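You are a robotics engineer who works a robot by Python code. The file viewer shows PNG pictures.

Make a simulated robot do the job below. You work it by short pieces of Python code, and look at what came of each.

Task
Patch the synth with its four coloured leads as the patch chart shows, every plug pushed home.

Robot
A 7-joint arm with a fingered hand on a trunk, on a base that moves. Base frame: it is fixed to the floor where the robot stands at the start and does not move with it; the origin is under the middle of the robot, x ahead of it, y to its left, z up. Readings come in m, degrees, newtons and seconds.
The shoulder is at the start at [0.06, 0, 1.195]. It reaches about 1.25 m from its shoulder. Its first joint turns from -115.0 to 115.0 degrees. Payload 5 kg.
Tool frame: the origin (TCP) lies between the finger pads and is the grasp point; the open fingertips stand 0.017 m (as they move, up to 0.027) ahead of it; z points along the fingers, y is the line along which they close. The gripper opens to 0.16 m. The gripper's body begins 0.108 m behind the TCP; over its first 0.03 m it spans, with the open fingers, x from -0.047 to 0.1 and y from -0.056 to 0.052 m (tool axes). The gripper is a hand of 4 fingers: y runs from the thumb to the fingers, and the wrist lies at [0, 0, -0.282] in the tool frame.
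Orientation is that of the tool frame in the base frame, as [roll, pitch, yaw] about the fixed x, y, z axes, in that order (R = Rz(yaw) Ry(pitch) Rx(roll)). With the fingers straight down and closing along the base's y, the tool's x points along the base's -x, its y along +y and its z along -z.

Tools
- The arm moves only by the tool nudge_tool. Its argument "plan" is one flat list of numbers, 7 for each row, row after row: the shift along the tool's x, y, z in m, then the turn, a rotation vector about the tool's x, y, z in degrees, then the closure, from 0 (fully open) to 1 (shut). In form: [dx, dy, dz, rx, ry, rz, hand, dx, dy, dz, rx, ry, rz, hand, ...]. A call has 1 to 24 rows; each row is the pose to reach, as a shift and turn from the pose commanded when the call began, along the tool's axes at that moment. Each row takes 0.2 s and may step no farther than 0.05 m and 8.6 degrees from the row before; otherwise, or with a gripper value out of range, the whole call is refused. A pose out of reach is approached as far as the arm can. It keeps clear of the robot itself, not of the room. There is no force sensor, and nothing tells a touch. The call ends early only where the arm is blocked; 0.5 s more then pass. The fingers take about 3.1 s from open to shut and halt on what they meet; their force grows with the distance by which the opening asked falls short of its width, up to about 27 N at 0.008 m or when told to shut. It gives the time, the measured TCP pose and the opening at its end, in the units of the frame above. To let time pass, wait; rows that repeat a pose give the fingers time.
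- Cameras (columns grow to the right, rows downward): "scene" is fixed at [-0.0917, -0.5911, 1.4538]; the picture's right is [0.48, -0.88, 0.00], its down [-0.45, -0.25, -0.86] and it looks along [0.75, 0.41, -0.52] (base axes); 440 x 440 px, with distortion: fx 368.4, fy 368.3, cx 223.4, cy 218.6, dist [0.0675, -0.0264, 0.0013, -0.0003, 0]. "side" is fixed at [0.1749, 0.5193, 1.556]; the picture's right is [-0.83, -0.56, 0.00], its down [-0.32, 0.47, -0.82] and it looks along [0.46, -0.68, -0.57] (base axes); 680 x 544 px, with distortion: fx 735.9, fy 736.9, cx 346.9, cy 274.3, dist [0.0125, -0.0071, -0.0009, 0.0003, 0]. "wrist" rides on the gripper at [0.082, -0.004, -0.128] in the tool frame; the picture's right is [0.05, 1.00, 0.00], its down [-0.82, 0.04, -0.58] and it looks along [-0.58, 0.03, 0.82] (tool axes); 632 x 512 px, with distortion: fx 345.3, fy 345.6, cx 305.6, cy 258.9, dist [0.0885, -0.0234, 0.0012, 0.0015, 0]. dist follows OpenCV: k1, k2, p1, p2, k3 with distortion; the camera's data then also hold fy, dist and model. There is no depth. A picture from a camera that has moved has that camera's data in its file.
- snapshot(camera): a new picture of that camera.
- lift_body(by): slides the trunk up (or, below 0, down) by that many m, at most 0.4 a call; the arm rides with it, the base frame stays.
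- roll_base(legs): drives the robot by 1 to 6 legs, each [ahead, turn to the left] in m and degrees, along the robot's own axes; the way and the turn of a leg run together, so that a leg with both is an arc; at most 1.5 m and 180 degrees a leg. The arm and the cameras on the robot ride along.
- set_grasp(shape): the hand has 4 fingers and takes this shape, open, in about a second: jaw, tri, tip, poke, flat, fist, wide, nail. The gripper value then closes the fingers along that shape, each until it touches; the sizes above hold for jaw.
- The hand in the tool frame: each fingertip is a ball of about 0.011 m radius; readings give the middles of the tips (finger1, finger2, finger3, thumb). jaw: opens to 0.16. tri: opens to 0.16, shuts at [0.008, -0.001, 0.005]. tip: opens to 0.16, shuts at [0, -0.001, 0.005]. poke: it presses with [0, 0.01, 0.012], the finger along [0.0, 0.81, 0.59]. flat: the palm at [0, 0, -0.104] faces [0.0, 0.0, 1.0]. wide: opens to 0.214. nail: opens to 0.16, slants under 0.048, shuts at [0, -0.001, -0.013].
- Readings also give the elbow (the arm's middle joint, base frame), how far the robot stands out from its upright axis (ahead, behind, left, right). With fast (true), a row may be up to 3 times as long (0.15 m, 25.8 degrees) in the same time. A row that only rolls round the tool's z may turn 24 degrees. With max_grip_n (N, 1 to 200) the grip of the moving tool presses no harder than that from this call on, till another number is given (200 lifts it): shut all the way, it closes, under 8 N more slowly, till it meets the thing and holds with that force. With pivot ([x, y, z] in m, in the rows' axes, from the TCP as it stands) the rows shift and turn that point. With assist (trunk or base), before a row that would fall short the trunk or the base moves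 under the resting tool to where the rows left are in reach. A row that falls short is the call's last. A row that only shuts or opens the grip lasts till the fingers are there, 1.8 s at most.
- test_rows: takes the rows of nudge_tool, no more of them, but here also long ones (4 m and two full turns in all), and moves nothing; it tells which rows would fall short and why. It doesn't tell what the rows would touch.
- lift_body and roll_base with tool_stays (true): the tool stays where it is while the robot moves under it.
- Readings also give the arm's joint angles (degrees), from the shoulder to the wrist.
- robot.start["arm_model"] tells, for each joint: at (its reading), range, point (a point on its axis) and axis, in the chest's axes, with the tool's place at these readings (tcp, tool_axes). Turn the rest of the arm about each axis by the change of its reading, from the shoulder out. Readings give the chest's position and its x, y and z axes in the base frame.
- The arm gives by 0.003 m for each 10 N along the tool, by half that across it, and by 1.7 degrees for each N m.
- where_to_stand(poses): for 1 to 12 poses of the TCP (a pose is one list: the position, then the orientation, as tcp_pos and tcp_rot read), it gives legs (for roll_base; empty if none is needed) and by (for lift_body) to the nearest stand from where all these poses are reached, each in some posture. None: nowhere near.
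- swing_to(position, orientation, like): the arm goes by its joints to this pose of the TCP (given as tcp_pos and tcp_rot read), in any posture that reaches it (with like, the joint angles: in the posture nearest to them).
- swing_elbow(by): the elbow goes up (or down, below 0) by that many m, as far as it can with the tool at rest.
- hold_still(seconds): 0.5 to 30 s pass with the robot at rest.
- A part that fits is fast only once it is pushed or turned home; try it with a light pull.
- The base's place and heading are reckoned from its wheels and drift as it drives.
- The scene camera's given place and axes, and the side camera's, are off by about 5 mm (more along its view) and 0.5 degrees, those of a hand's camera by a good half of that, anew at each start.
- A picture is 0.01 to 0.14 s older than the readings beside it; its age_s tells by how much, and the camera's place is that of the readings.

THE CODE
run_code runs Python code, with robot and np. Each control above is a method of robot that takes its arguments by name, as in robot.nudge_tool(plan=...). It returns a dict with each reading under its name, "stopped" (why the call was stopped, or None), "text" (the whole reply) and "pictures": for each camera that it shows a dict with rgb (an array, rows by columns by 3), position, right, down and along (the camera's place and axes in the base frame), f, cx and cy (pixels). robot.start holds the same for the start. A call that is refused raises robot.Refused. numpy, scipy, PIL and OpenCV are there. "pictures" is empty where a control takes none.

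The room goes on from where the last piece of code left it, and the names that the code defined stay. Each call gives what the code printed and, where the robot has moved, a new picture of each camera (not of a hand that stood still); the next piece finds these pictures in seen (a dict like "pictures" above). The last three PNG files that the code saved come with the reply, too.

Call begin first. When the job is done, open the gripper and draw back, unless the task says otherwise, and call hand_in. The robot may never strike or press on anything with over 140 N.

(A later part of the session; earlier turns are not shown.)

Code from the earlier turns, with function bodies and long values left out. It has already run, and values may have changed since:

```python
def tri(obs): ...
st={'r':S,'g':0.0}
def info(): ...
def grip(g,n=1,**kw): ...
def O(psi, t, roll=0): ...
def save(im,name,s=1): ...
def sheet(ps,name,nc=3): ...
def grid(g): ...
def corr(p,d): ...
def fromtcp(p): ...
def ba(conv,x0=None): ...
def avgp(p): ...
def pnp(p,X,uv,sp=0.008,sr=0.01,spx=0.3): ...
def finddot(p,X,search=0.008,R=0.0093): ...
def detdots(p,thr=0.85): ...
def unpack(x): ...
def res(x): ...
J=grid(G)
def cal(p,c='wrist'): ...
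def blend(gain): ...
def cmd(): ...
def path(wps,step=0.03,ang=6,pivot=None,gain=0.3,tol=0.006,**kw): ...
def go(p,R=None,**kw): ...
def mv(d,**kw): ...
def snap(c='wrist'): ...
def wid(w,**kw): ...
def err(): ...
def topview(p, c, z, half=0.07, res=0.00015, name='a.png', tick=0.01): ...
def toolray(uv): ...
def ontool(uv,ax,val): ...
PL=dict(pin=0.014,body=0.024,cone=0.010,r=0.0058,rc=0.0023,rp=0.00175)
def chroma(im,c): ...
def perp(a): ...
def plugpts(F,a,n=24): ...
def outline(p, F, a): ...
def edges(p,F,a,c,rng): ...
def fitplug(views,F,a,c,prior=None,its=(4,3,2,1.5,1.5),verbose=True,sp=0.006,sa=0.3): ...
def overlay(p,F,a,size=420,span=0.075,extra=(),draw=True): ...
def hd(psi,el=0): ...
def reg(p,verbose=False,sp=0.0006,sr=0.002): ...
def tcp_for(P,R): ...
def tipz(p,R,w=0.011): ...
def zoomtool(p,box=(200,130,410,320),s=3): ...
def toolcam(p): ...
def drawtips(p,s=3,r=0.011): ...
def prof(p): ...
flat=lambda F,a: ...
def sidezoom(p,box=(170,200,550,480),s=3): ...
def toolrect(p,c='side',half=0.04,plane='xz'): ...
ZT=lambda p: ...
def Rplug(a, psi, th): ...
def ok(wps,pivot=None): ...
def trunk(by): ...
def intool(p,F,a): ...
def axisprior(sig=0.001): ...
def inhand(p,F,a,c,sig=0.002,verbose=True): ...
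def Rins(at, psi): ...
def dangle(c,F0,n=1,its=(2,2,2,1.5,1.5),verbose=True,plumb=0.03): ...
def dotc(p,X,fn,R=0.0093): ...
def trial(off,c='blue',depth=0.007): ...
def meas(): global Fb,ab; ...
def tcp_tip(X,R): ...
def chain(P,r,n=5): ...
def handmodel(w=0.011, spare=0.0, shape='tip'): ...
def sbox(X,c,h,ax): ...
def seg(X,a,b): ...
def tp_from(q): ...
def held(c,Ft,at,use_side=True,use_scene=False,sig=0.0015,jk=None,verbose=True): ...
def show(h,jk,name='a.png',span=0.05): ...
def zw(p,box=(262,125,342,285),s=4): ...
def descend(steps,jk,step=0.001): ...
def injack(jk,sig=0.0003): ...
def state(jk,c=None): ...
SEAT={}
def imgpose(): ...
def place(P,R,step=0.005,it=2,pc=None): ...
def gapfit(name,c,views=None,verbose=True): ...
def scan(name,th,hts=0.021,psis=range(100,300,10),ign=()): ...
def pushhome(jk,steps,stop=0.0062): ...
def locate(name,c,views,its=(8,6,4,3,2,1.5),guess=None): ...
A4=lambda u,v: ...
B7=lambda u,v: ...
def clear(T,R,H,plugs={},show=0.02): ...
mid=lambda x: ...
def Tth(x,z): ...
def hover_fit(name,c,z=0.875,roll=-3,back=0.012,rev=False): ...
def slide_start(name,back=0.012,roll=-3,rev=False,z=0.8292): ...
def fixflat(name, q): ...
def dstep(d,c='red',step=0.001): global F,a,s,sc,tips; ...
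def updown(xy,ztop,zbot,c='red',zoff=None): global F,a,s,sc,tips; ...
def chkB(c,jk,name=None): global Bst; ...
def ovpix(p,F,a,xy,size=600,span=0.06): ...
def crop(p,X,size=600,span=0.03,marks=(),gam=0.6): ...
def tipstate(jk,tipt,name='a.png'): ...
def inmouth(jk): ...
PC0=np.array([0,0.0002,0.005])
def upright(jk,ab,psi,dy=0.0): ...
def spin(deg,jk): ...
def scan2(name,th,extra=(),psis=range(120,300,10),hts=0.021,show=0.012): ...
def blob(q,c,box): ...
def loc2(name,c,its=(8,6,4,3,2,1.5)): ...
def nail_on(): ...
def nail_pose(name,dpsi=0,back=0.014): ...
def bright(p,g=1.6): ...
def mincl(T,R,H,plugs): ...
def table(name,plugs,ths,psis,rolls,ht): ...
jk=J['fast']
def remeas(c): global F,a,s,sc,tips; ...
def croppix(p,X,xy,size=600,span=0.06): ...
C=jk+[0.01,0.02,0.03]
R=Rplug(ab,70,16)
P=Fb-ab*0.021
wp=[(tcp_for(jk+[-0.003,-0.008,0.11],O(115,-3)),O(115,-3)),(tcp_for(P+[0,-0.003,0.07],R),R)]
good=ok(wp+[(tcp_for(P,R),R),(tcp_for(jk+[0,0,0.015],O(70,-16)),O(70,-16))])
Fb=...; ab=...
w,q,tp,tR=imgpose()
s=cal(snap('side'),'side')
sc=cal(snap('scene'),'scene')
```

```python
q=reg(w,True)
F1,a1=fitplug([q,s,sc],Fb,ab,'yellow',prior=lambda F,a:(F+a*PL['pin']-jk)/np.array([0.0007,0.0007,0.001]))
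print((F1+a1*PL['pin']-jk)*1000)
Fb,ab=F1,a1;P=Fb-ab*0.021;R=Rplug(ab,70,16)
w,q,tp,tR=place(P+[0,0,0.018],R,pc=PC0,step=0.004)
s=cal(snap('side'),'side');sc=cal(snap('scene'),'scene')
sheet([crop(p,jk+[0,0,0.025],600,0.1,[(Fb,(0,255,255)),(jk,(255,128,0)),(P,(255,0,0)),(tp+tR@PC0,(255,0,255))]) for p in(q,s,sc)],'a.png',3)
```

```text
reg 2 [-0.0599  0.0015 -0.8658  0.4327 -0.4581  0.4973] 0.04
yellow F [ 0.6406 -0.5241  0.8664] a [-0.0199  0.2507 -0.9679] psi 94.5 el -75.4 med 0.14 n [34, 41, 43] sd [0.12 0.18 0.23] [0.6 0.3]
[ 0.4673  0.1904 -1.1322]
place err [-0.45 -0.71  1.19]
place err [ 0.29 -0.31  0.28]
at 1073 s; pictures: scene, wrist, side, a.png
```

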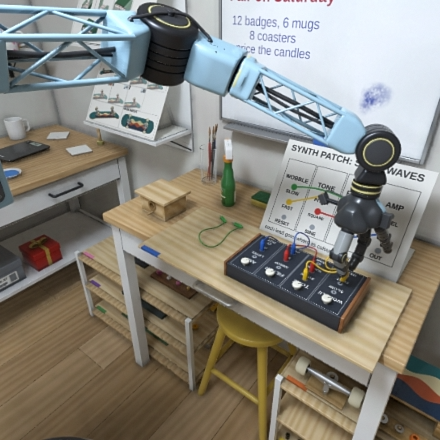

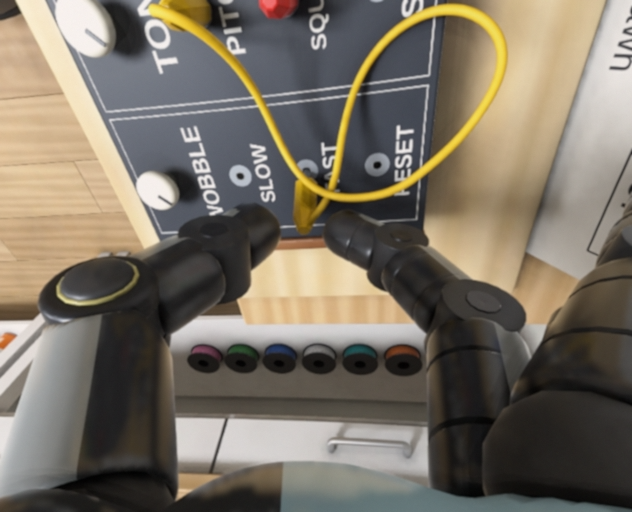

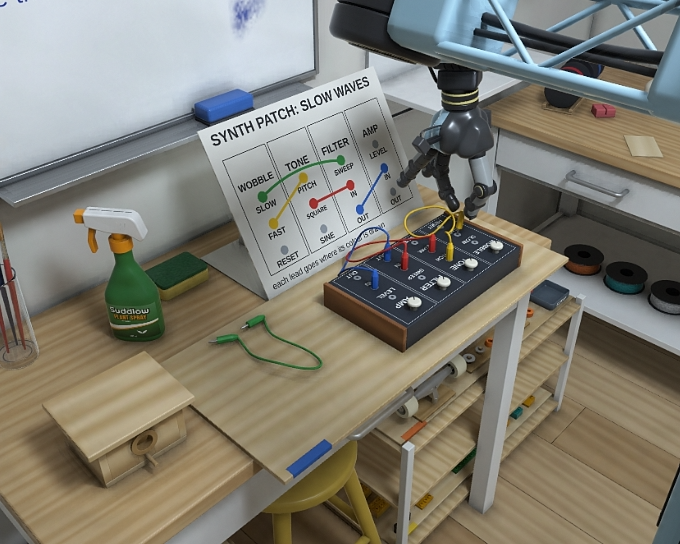

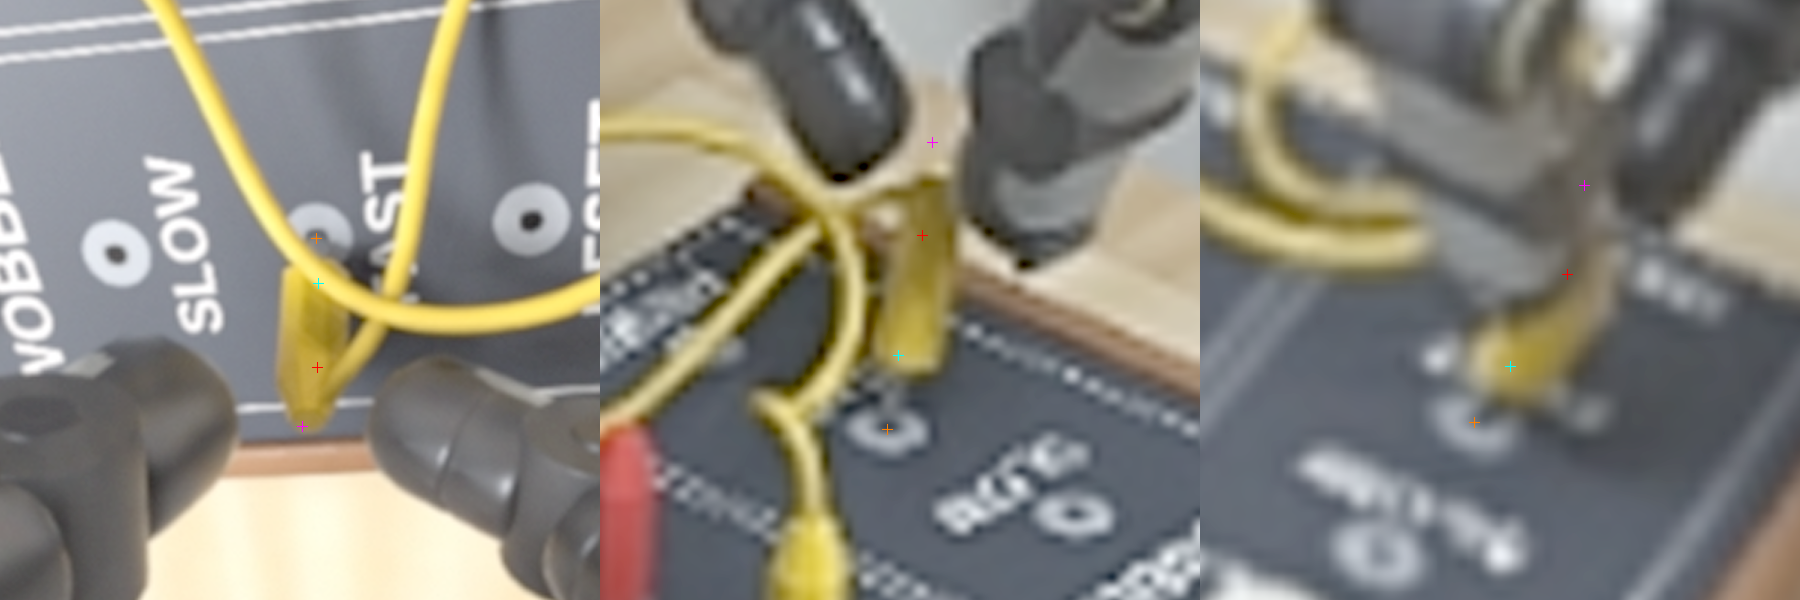

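```python
w,q,tp,tR=place(P+[0,0,0.008],R,pc=PC0,step=0.002,it=1)
q0=q
w,q,tp,tR=place(P,R,pc=PC0,step=0.002)
s=cal(snap('side'),'side');sc=cal(snap('scene'),'scene')
sheet([crop(p,jk+[0,0,0.025],600,0.1,[(Fb,(0,255,255)),(jk,(255,128,0)),(P,(255,0,0)),(tp+tR@PC0,(255,0,255))]) for p in(q0,q,s,sc)],'a.png',2)
```

```text
place err [-0.52 -1.32  0.61]
place err [ 0.18 -1.75  1.16]
place err [-1.49  0.02  0.  ]
at 1076 s; pictures: scene, wrist, side, a.png
```

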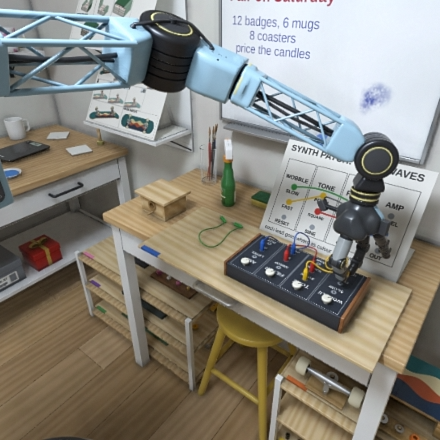

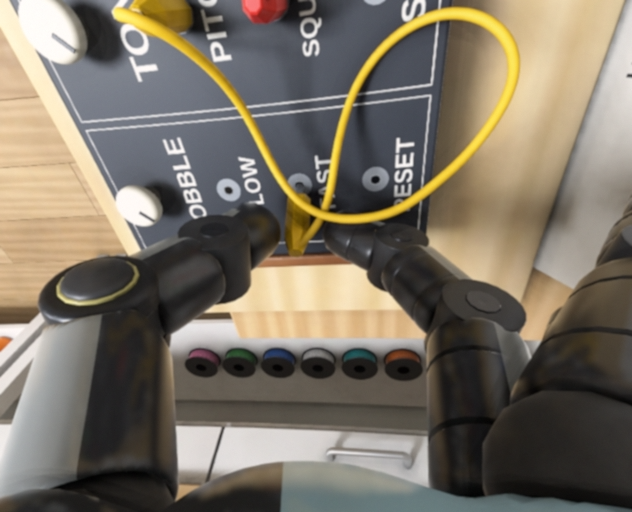

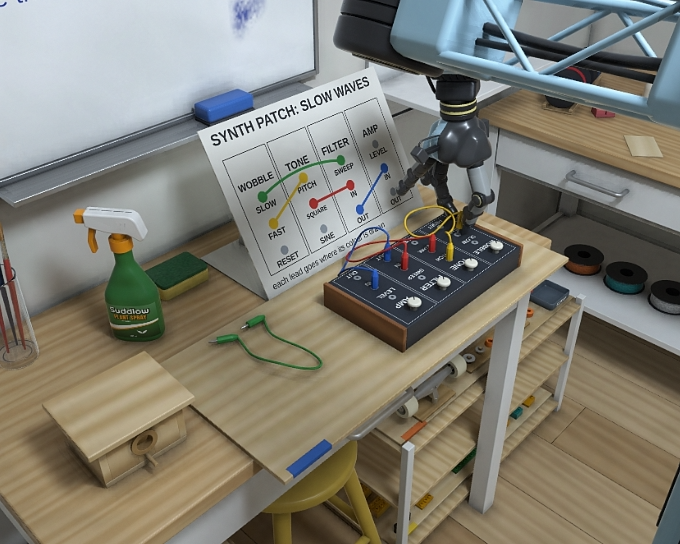

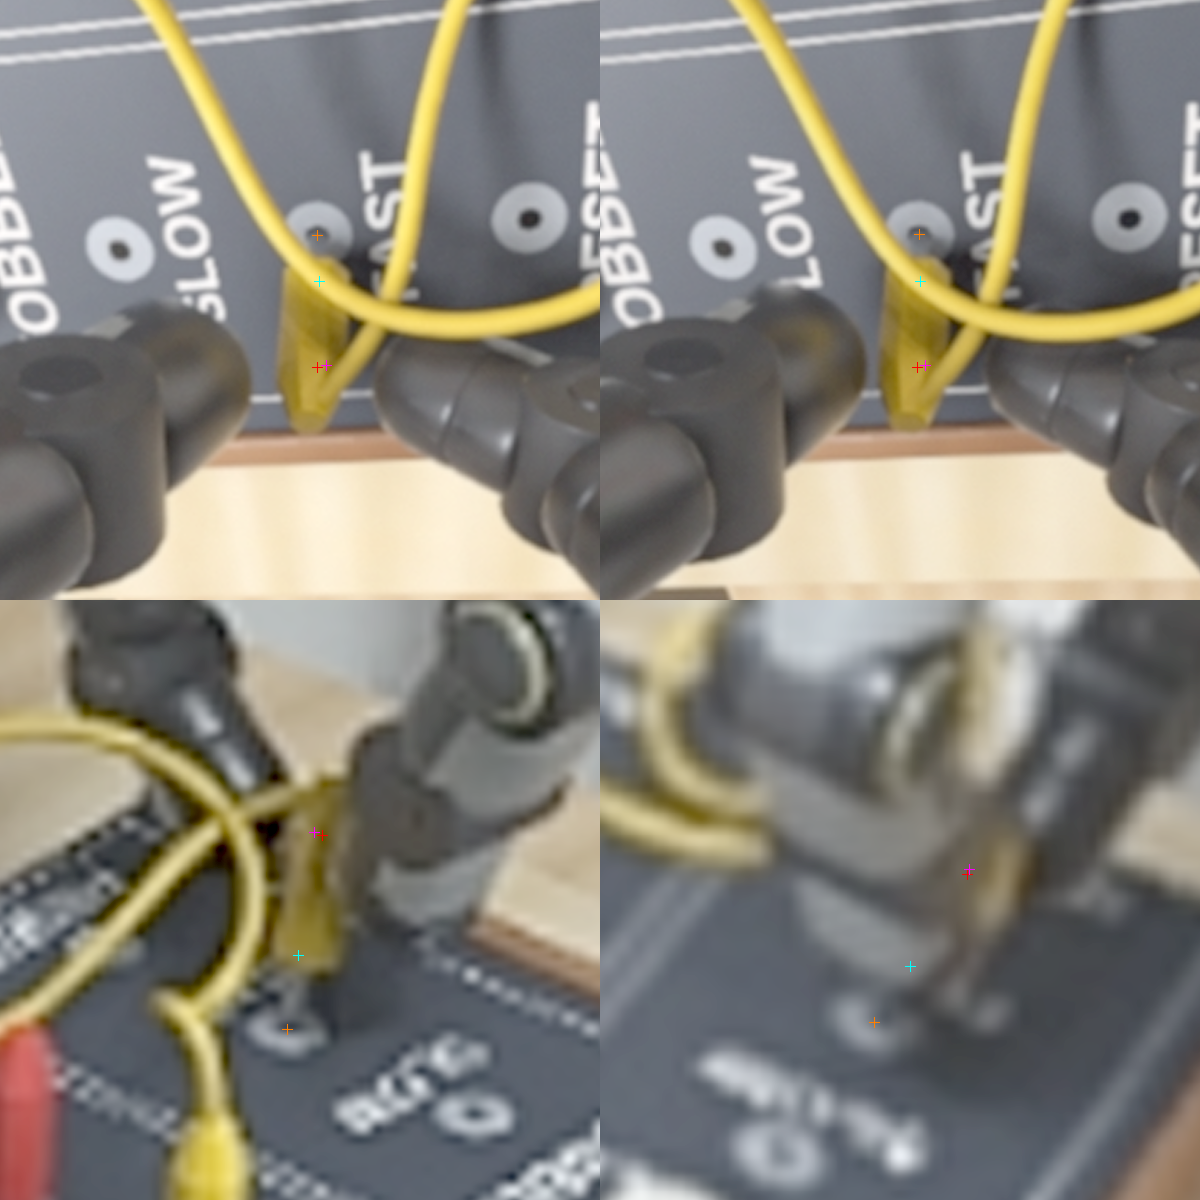

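```python
mv([-0.0015,0.0002,0],gain=0,step=0.001)
w,q0,tp,tR=imgpose();print(np.round((P-(tp+tR@PC0))*1000,2))
grip(0.965,4,max_grip_n=10)
w,q,tp,tR=imgpose();print(np.round((P-(tp+tR@PC0))*1000,2),st['r']['gripper_width'],st['r']['fingertips'])
s=cal(snap('side'),'side');sc=cal(snap('scene'),'scene')
sheet([crop(p,jk+[0,0,0.02],600,0.07,[(Fb,(0,255,255)),(jk,(255,128,0)),(P,(255,0,0)),(tp+tR@PC0,(255,0,255))]) for p in(q0,q,s,sc)],'a.png',2)
```

```text
[ 1.35 -0.39 -0.54]
[ 1.2  -0.42 -0.65] 0.0088 [[0.03, 0.1, 0.0026], [0.0007, 0.0131, 0.0063], [-0.0307, 0.0965, 0.0043], [0.0003, -0.0172, 0.0043]]
at 1079 s; pictures: scene, wrist, side, a.png
```

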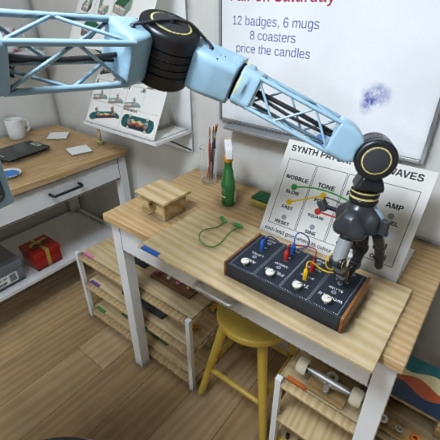

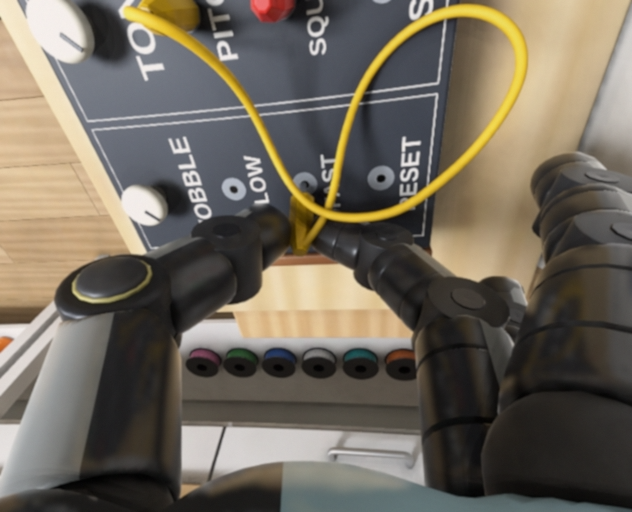

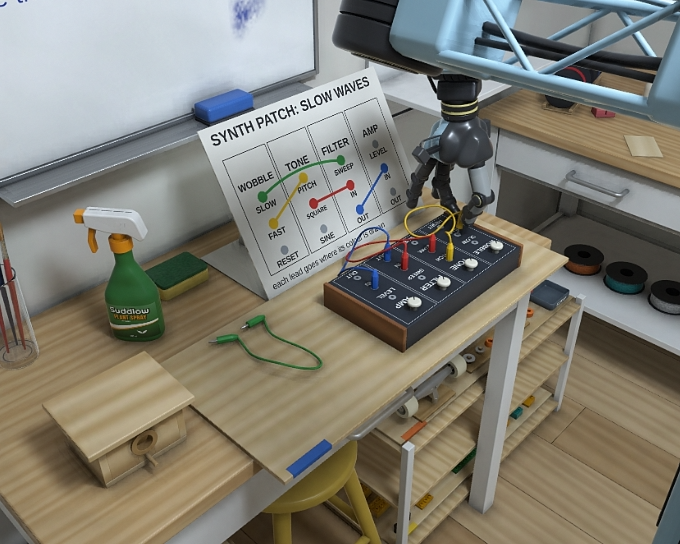

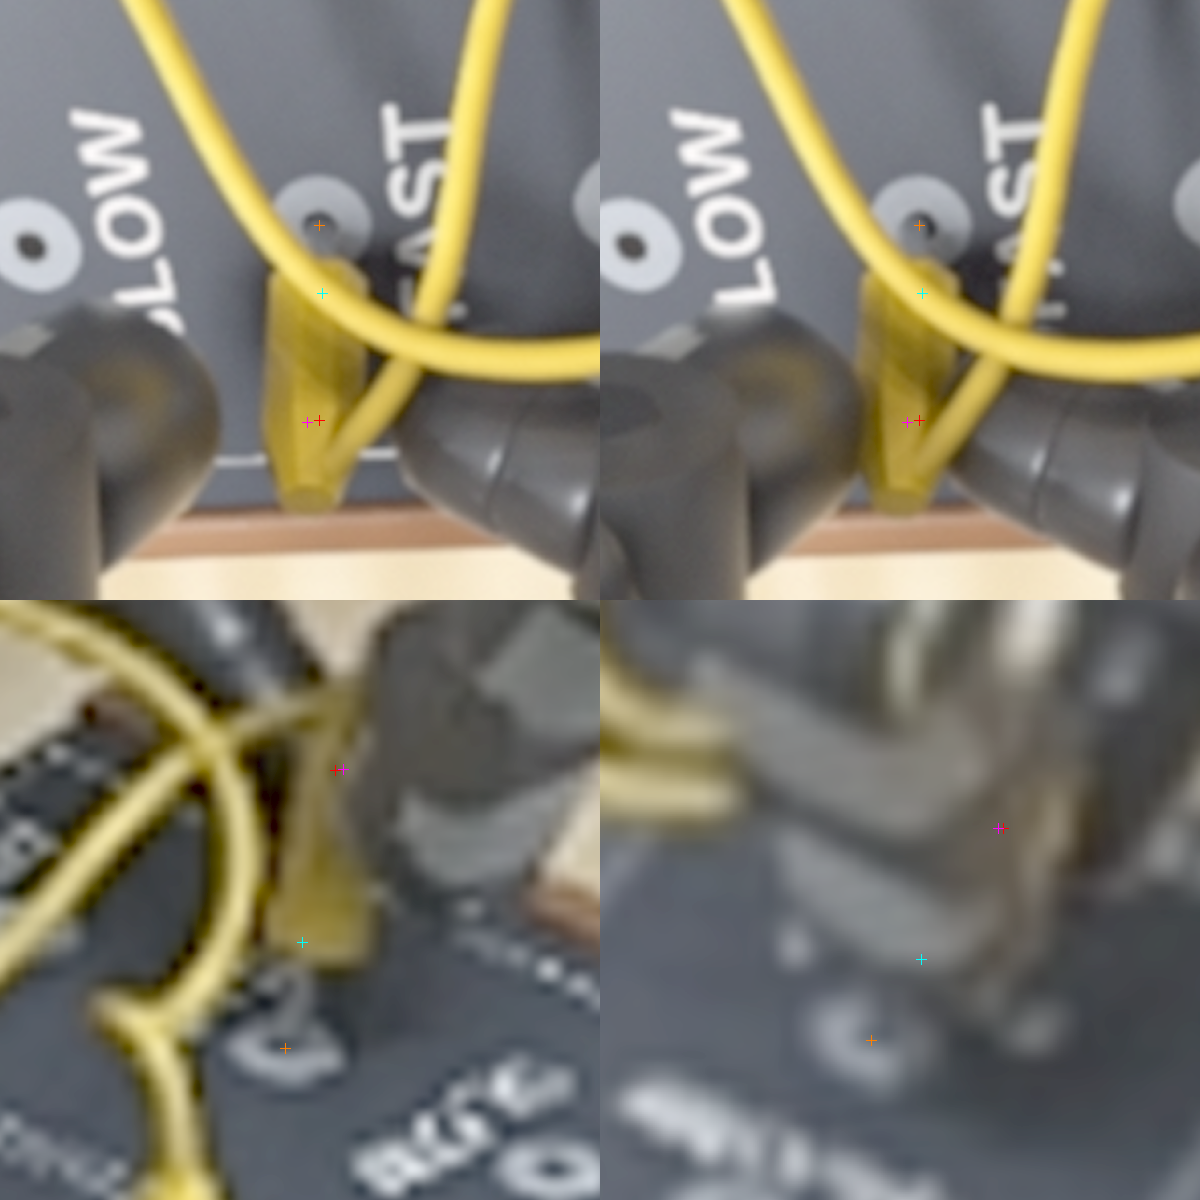

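```python
tipt,at=upright(jk,ab,70)
print(tipt,at)
w,q,tp,tR=imgpose();X=tp+tR@tipt;print('tip-jack',np.round((X-jk)*1000,2),'axis',tR@at,st['r']['gripper_width'],st['r']['fingertips'])
s=cal(snap('side'),'side');sc=cal(snap('scene'),'scene')
sheet([crop(p,jk+[0,0,0.015],600,0.06,[(X,(0,255,255)),(jk,(255,128,0)),(tp+tR@PC0,(255,0,255))]) for p in(q,s,sc)],'a.png',3)
```

```text
len 0.034963011791968354 theta 15.03687222537907 side 1.1165630105993871
[0.0091 0.0009 0.0388] [0.2594 0.0195 0.9656]
tip-jack [ 0.3  -0.99 -0.34] axis [ 0.0014  0.0014 -1.    ] 0.0087 [[0.0299, 0.0938, 0.0052], [0.0007, 0.0131, 0.0063], [-0.0305, 0.0944, 0.0059], [0.0003, -0.0172, 0.0043]]
at 1081 s; pictures: scene, wrist, side, a.png
```

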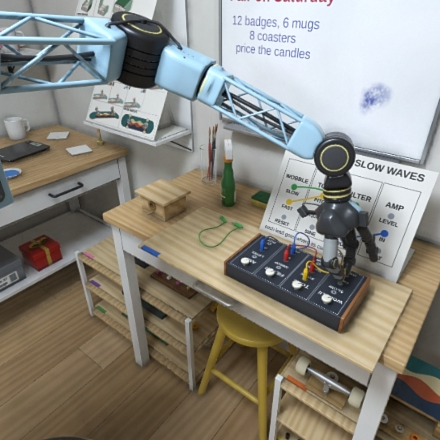

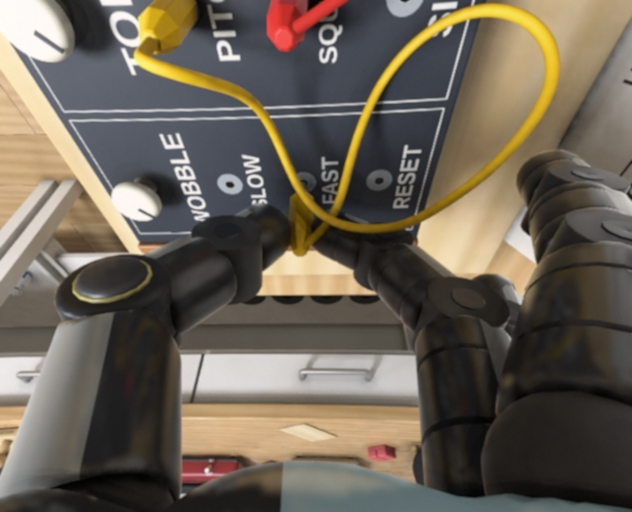

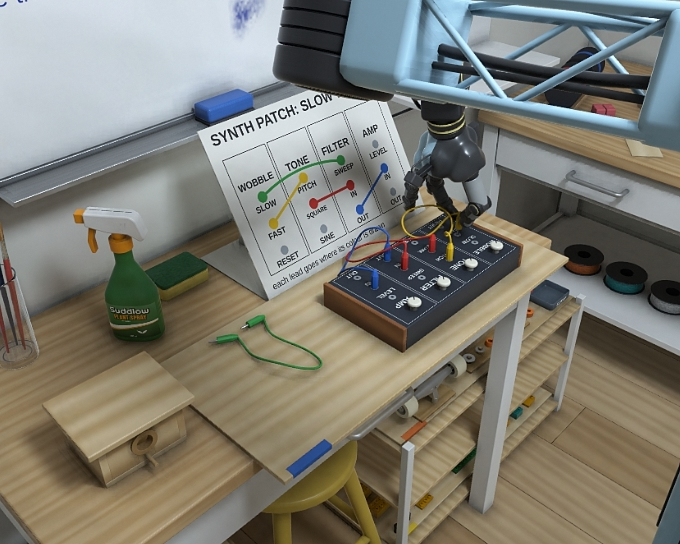

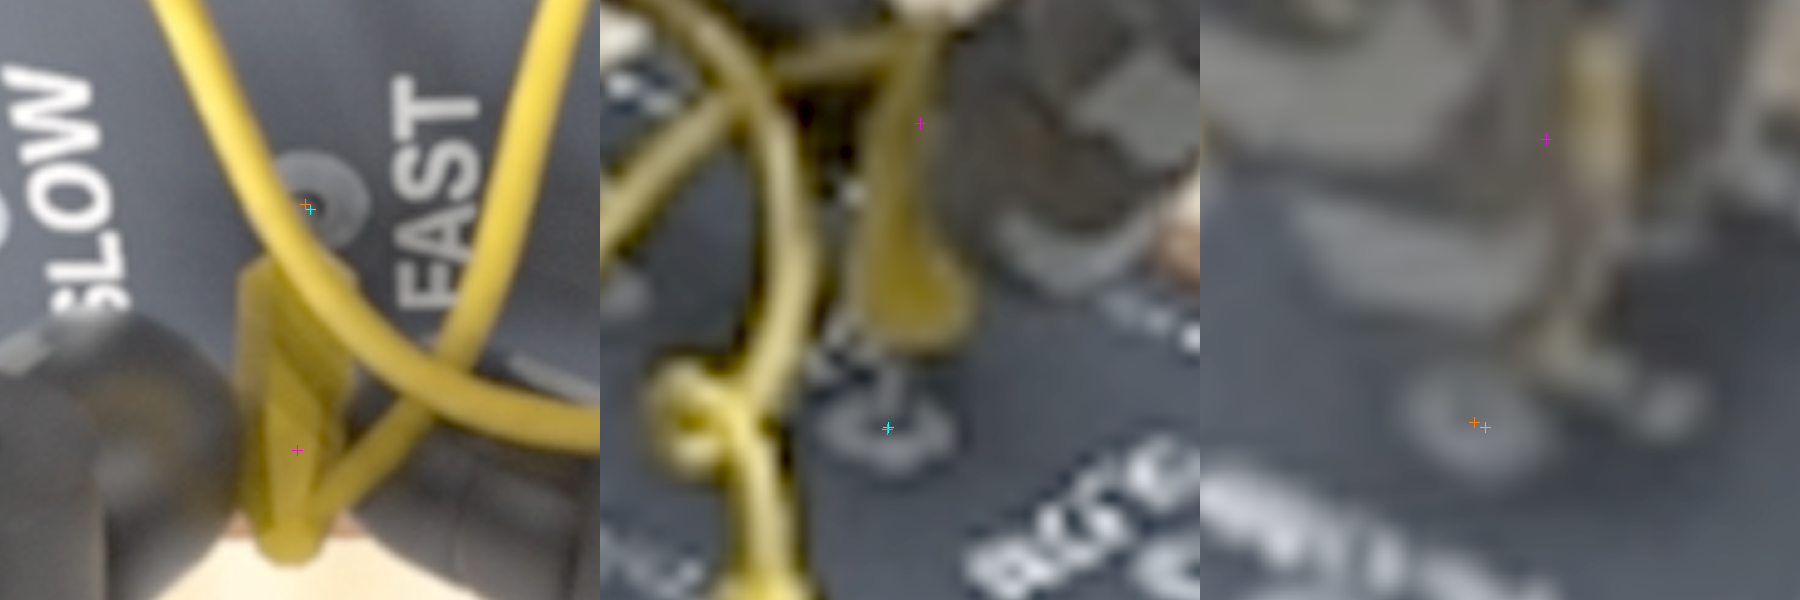

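```python
mv([-0.0002,0.0008,0],gain=0,step=0.001)
ims=descend([0.001,0.0015,0.002],jk)
w,q,tp,tR=imgpose();X=tp+tR@tipt;print('tip-jack',np.round((X-jk)*1000,2),'axis',tR@at)
s=cal(snap('side'),'side')
sheet([crop(p,jk+[0,0,0.012],640,0.05,[(X,(0,255,255)),(jk,(255,128,0)),(tp+tR@PC0,(255,0,255))]) for p in(q,s)],'a.png',2);sheet(ims,'b.png',3)
```

```text
cmd z 0.8930 img-cmd [ 0.64  0.89 -0.77] rot [ 0.14 -0.1  -0.04] meas [ 0.3 -0.9 -0.3] sp1 [0.0299, 0.0938, 0.0052] w 0.0087
cmd z 0.8915 img-cmd [ 0.74  1.35 -0.13] rot [ 0.06 -0.1  -0.05] meas [ 1.8 -0.  -0.4] sp1 [0.0299, 0.0938, 0.0052] w 0.0087
cmd z 0.8895 img-cmd [0.28 1.52 0.41] rot [ 0.06 -0.12 -0.02] meas [0.9 1.2 0.7] sp1 [0.0299, 0.0938, 0.0052] w 0.0087
tip-jack [ 0.05  0.41 -3.9 ] axis [ 0.0021  0.0011 -1.    ]
at 1084 s; pictures: scene, wrist, side, a.png, b.png
```

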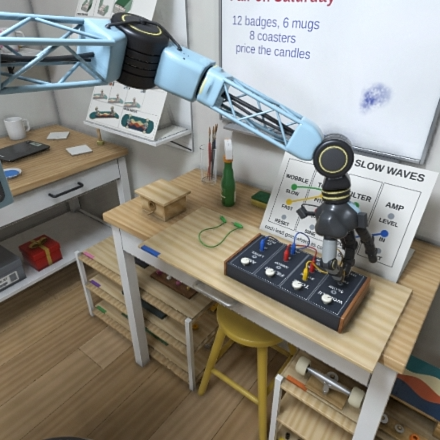

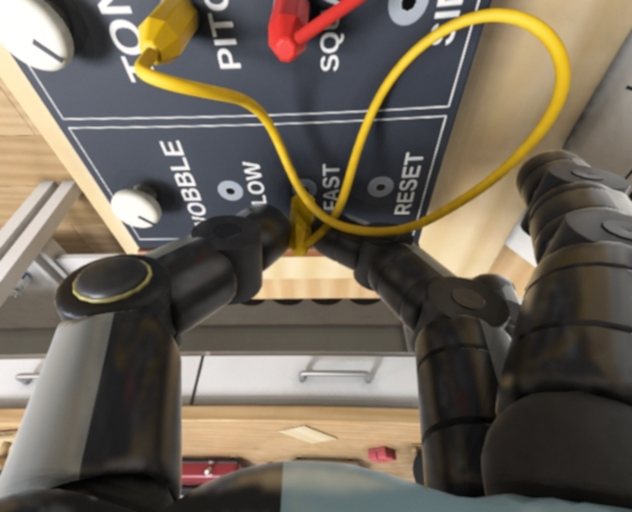

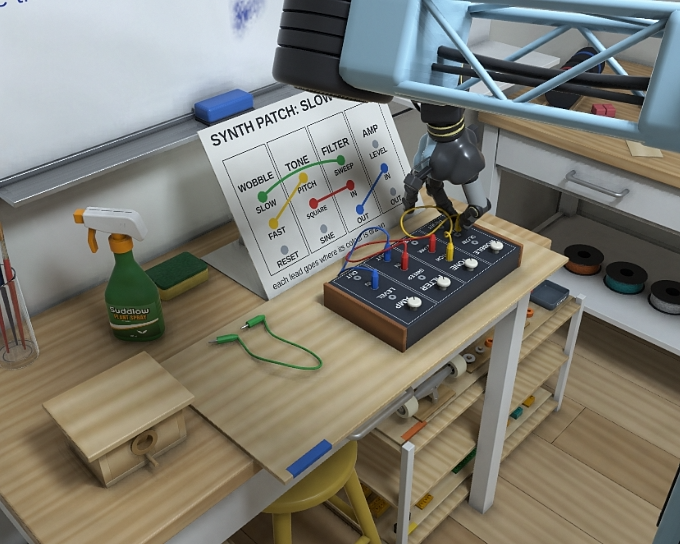

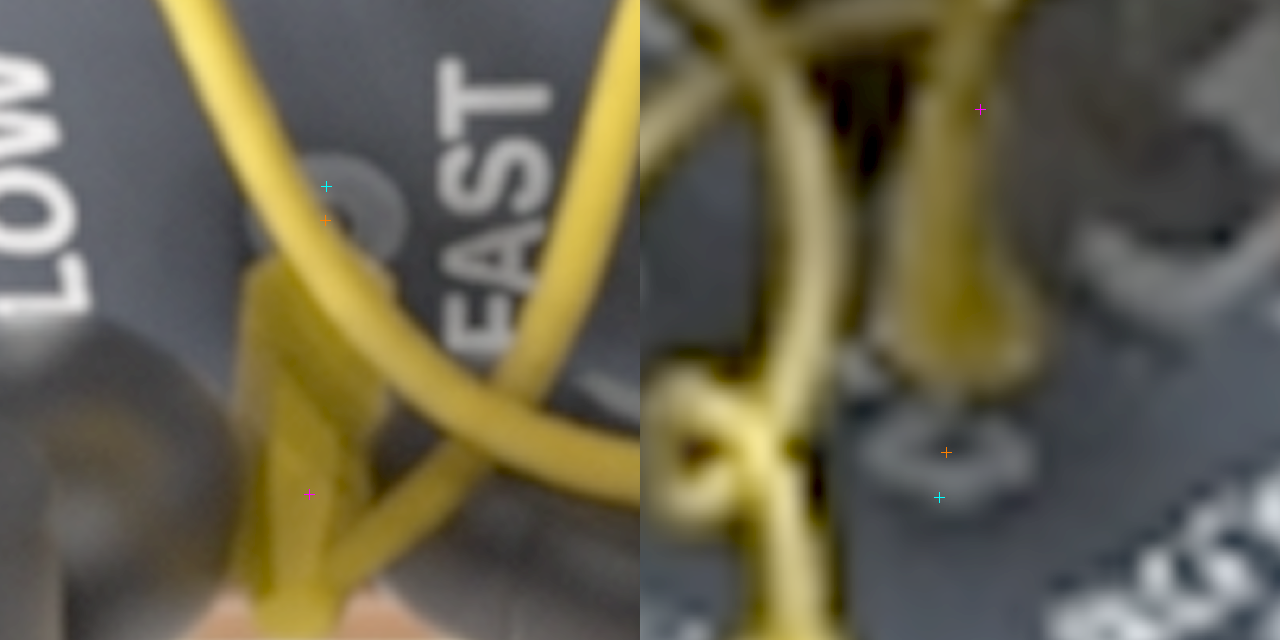

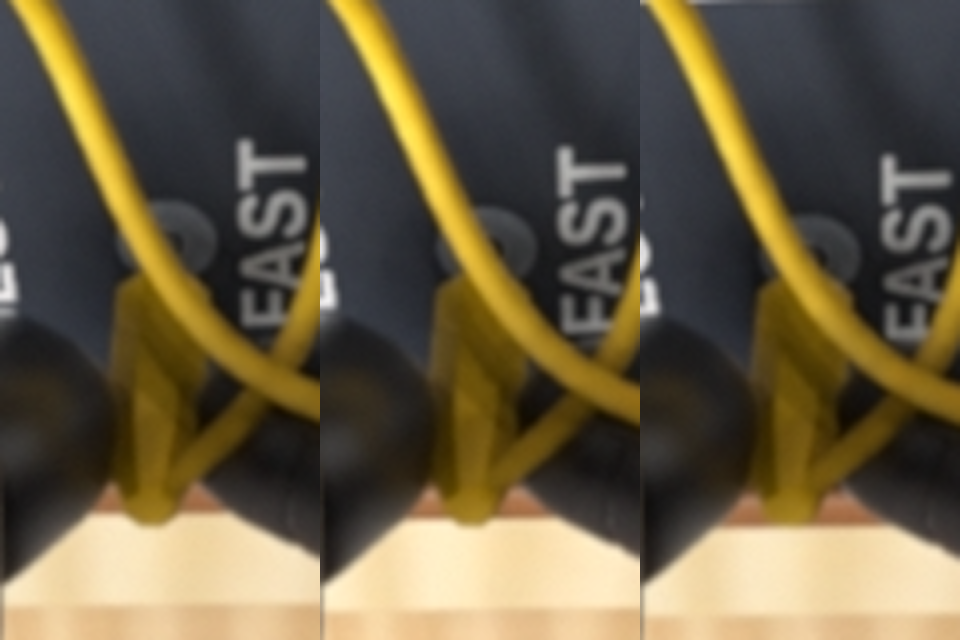

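```python
ims=descend([0.0015],jk)
grip(1.0,3,max_grip_n=25)
print(st['r']['gripper_width'],st['r']['fingertips'])
state(jk)
ims+=pushhome(jk,[0.002,0.002,0.002,0.002,0.002],0.005)
sheet(ims,'b.png',6)
```

```text
cmd z 0.8880 img-cmd [0.55 1.49 0.49] rot [ 0.02 -0.11  0.01] meas [ 0.5  0.4 -0.3] sp1 [0.0299, 0.0938, 0.0052] w 0.0087
0.0089 [[0.0303, 0.0947, 0.0042], [0.0007, 0.0131, 0.0063], [-0.0302, 0.0959, 0.0037], [-0.0001, -0.0163, 0.0029]]
pinch [ 1.43  0.05 28.96] img-cmd [ 0.96  1.42 -0.19] rot [ 0.05 -0.12 -0.02] w 0.0089 [0.0303, 0.0947, 0.0042]
pinch [ 1.5   0.03 27.64] img-cmd [1.03 1.39 0.49] rot [ 0.05 -0.14 -0.05] w 0.0089
pinch [ 1.25  0.64 26.31] img-cmd [0.78 2.01 1.16] rot [-0.02 -0.16 -0.05] w 0.0091
pinch [ 1.48  0.44 25.77] img-cmd [1.01 1.82 2.62] rot [-0.11 -0.18  0.01] w 0.0091
pinch [ 1.4   0.48 24.8 ] img-cmd [0.93 1.85 3.65] rot [-0.04 -0.09 -0.08] w 0.0092
pinch [ 1.05 -0.01 21.54] img-cmd [0.58 1.37 2.39] rot [-0.08 -0.18 -0.04] w 0.0093
at 1089 s; pictures: scene, wrist, side, b.png
```

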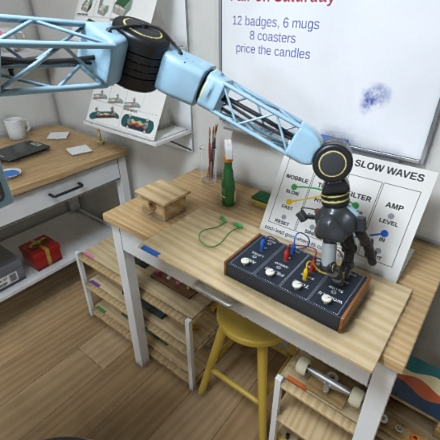

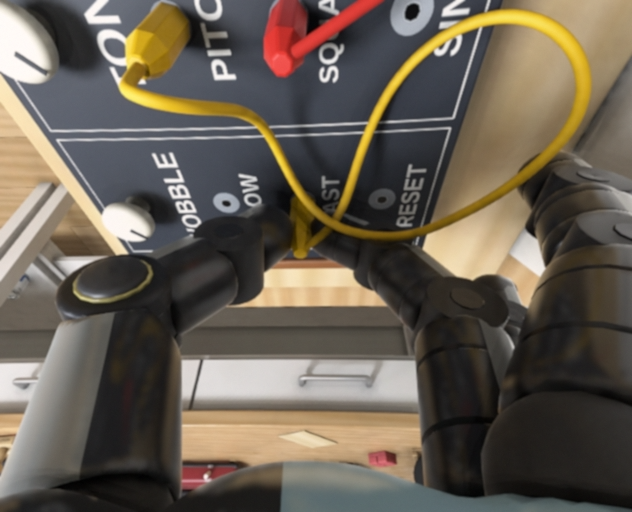

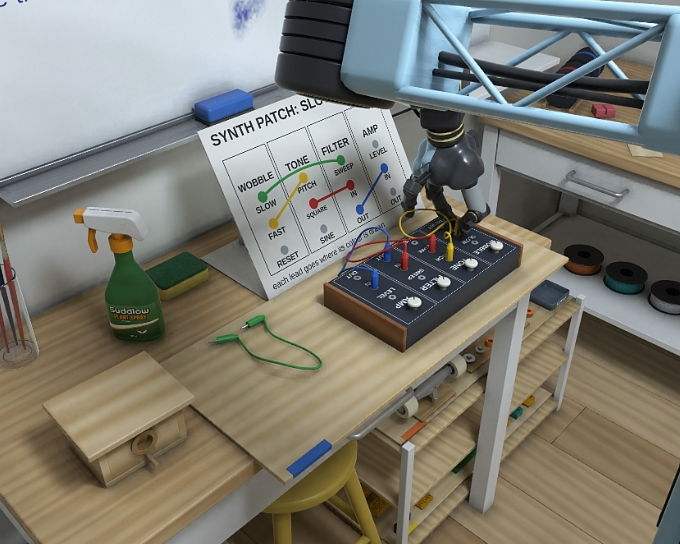

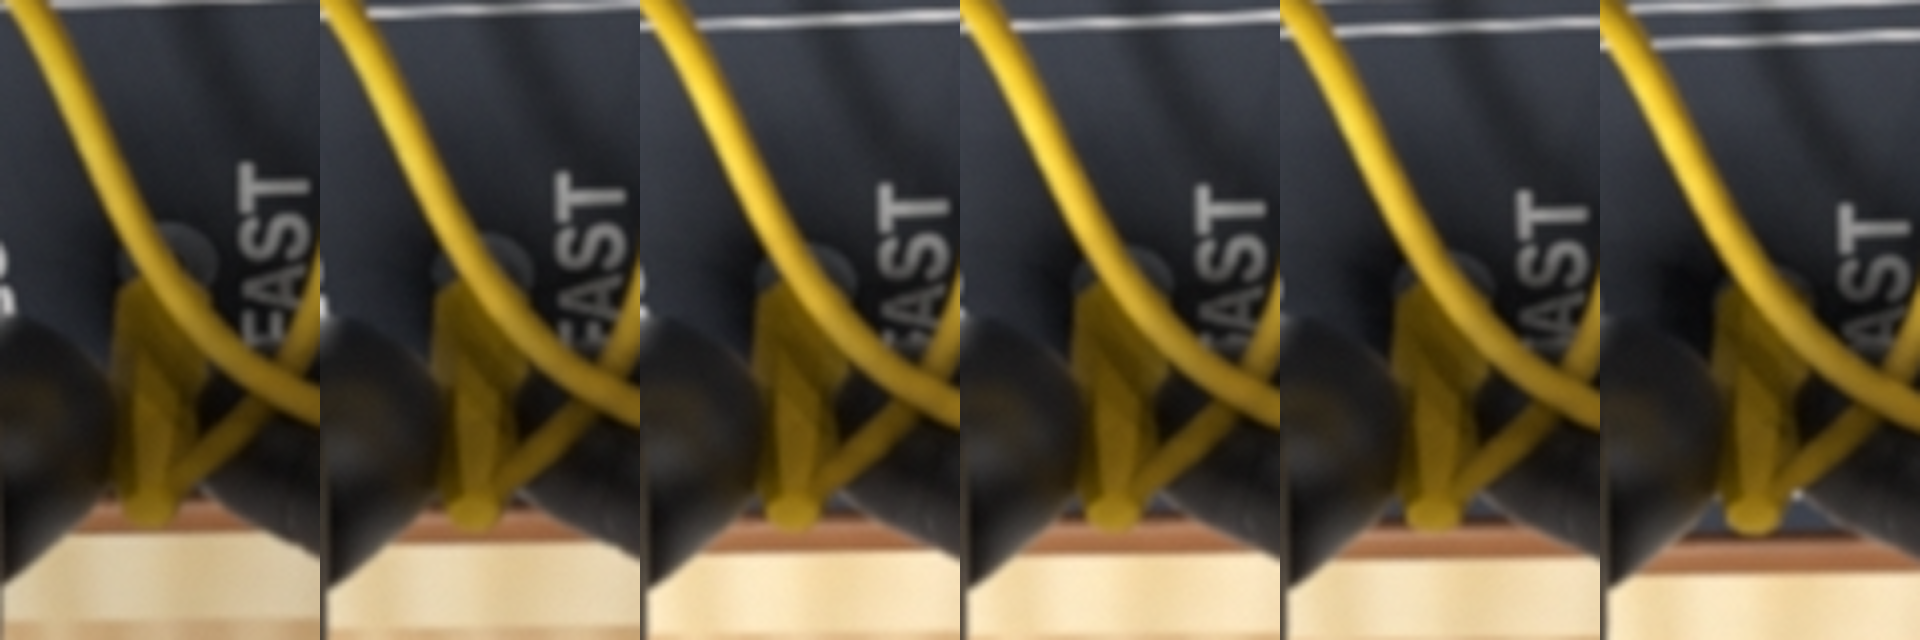

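```python
ims=pushhome(jk,[0.002,0.0015,0.0015,0.001,0.001,0.001],0.0068)
sheet(ims,'b.png',6)
```

```text
pinch [ 1.35 -0.07 20.39] img-cmd [0.88 1.3  3.24] rot [-0.08 -0.13 -0.03] w 0.0093
pinch [ 1.14 -0.07 20.01] img-cmd [0.66 1.31 4.36] rot [-0.11 -0.17 -0.04] w 0.0094
pinch [ 1.06  0.01 19.83] img-cmd [0.58 1.39 5.67] rot [-0.15 -0.25 -0.  ] w 0.0094
pinch [ 1.19 -0.11 19.59] img-cmd [0.71 1.27 6.43] rot [-0.17 -0.22 -0.01] w 0.0095
pinch [ 1.14  0.02 19.57] img-cmd [0.66 1.4  7.41] rot [-0.2  -0.23  0.  ] w 0.0099
at 1092 s; pictures: scene, wrist, side, b.png
```

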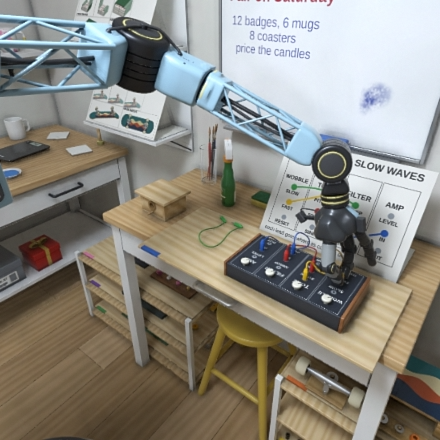

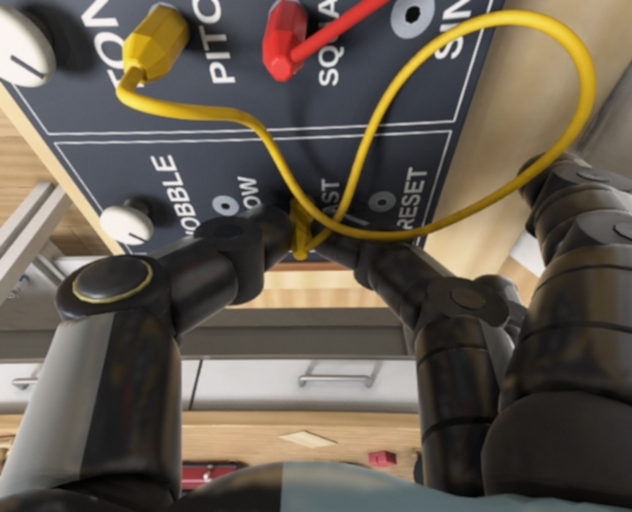

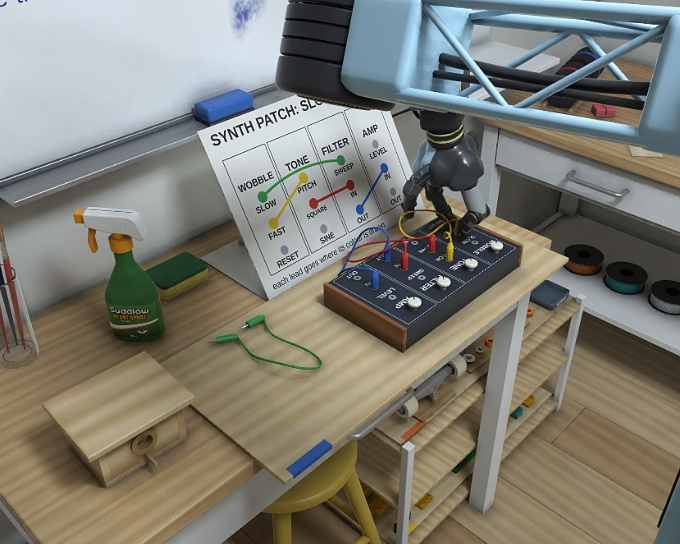

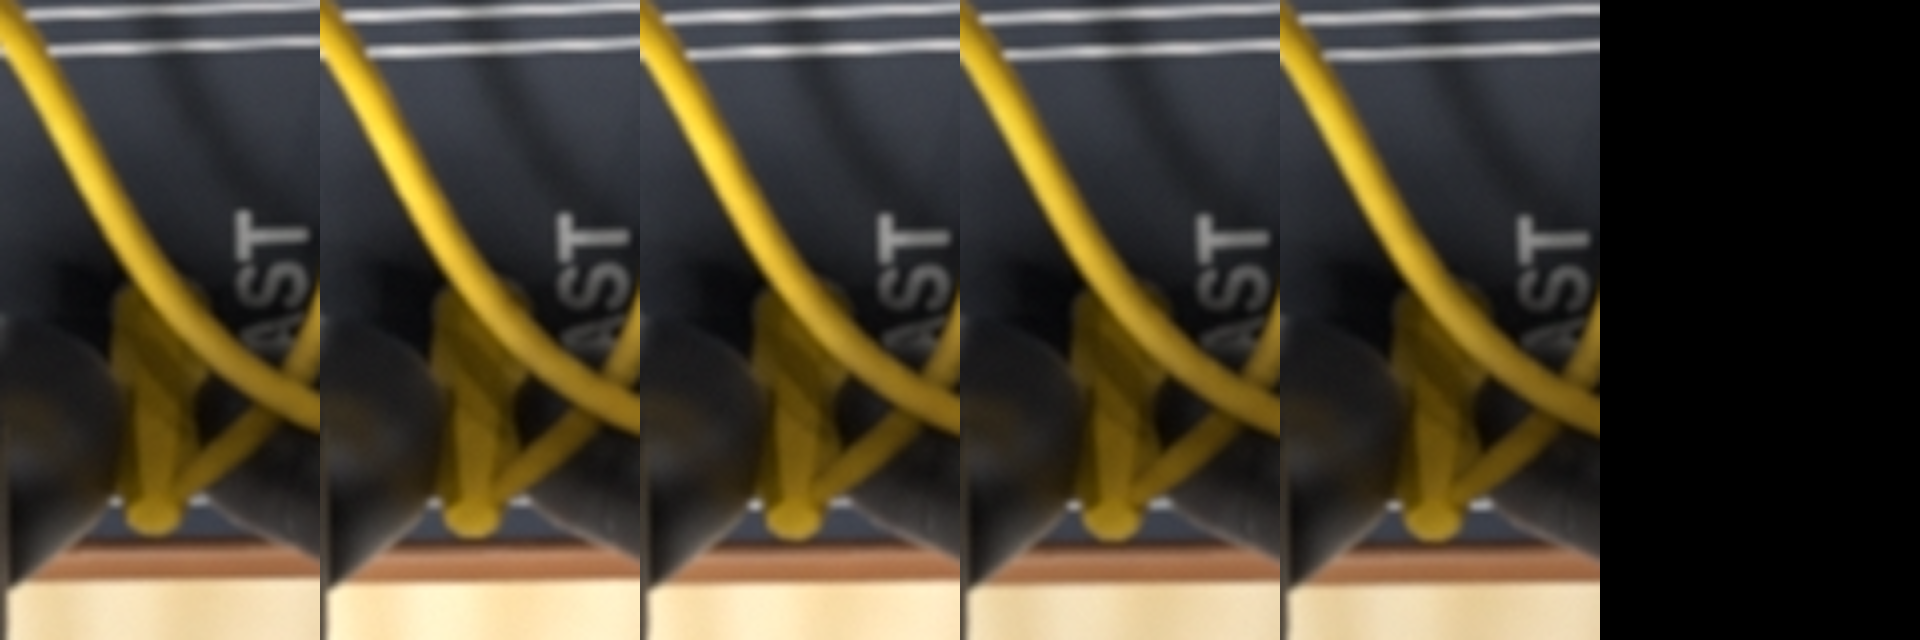

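```python
mv([0,0,0.0055],step=0.002,gain=0,tol=0.02)
wid(0.02);blend(0.5)
w,q,tp,tR=imgpose()
gapfit('fast','yellow',[q]);gapfit('pitch','yellow',[q]);gapfit('square','red',[q])
v=[q]
mv([-0.003,-0.008,0.012],step=0.004,gain=0)
mv([-0.003,-0.008,0.022],step=0.005,gain=0)
w,q,tp,tR=imgpose();v.append(q)
gapfit('fast','yellow',[q]);gapfit('pitch','yellow',[q]);gapfit('square','red',[q])
sheet([crop(p,J[n]+[0,0,0.006],600,0.04,[(J[n],(255,128,0))]) for p in v for n in('fast','pitch','square')],'a.png',3)
```

```text
fast gap 2.29 xy [ 1.77 -0.01]
pitch gap 0.69 xy [0. 0.]
square gap 4.58 xy [ 0.01 -0.  ]
fast gap 4.68 xy [ 0.5  -0.01]
pitch gap 1.00 xy [0. 0.]
square gap 1.00 xy [0. 0.]
at 1097 s; pictures: scene, wrist, side, a.png
```

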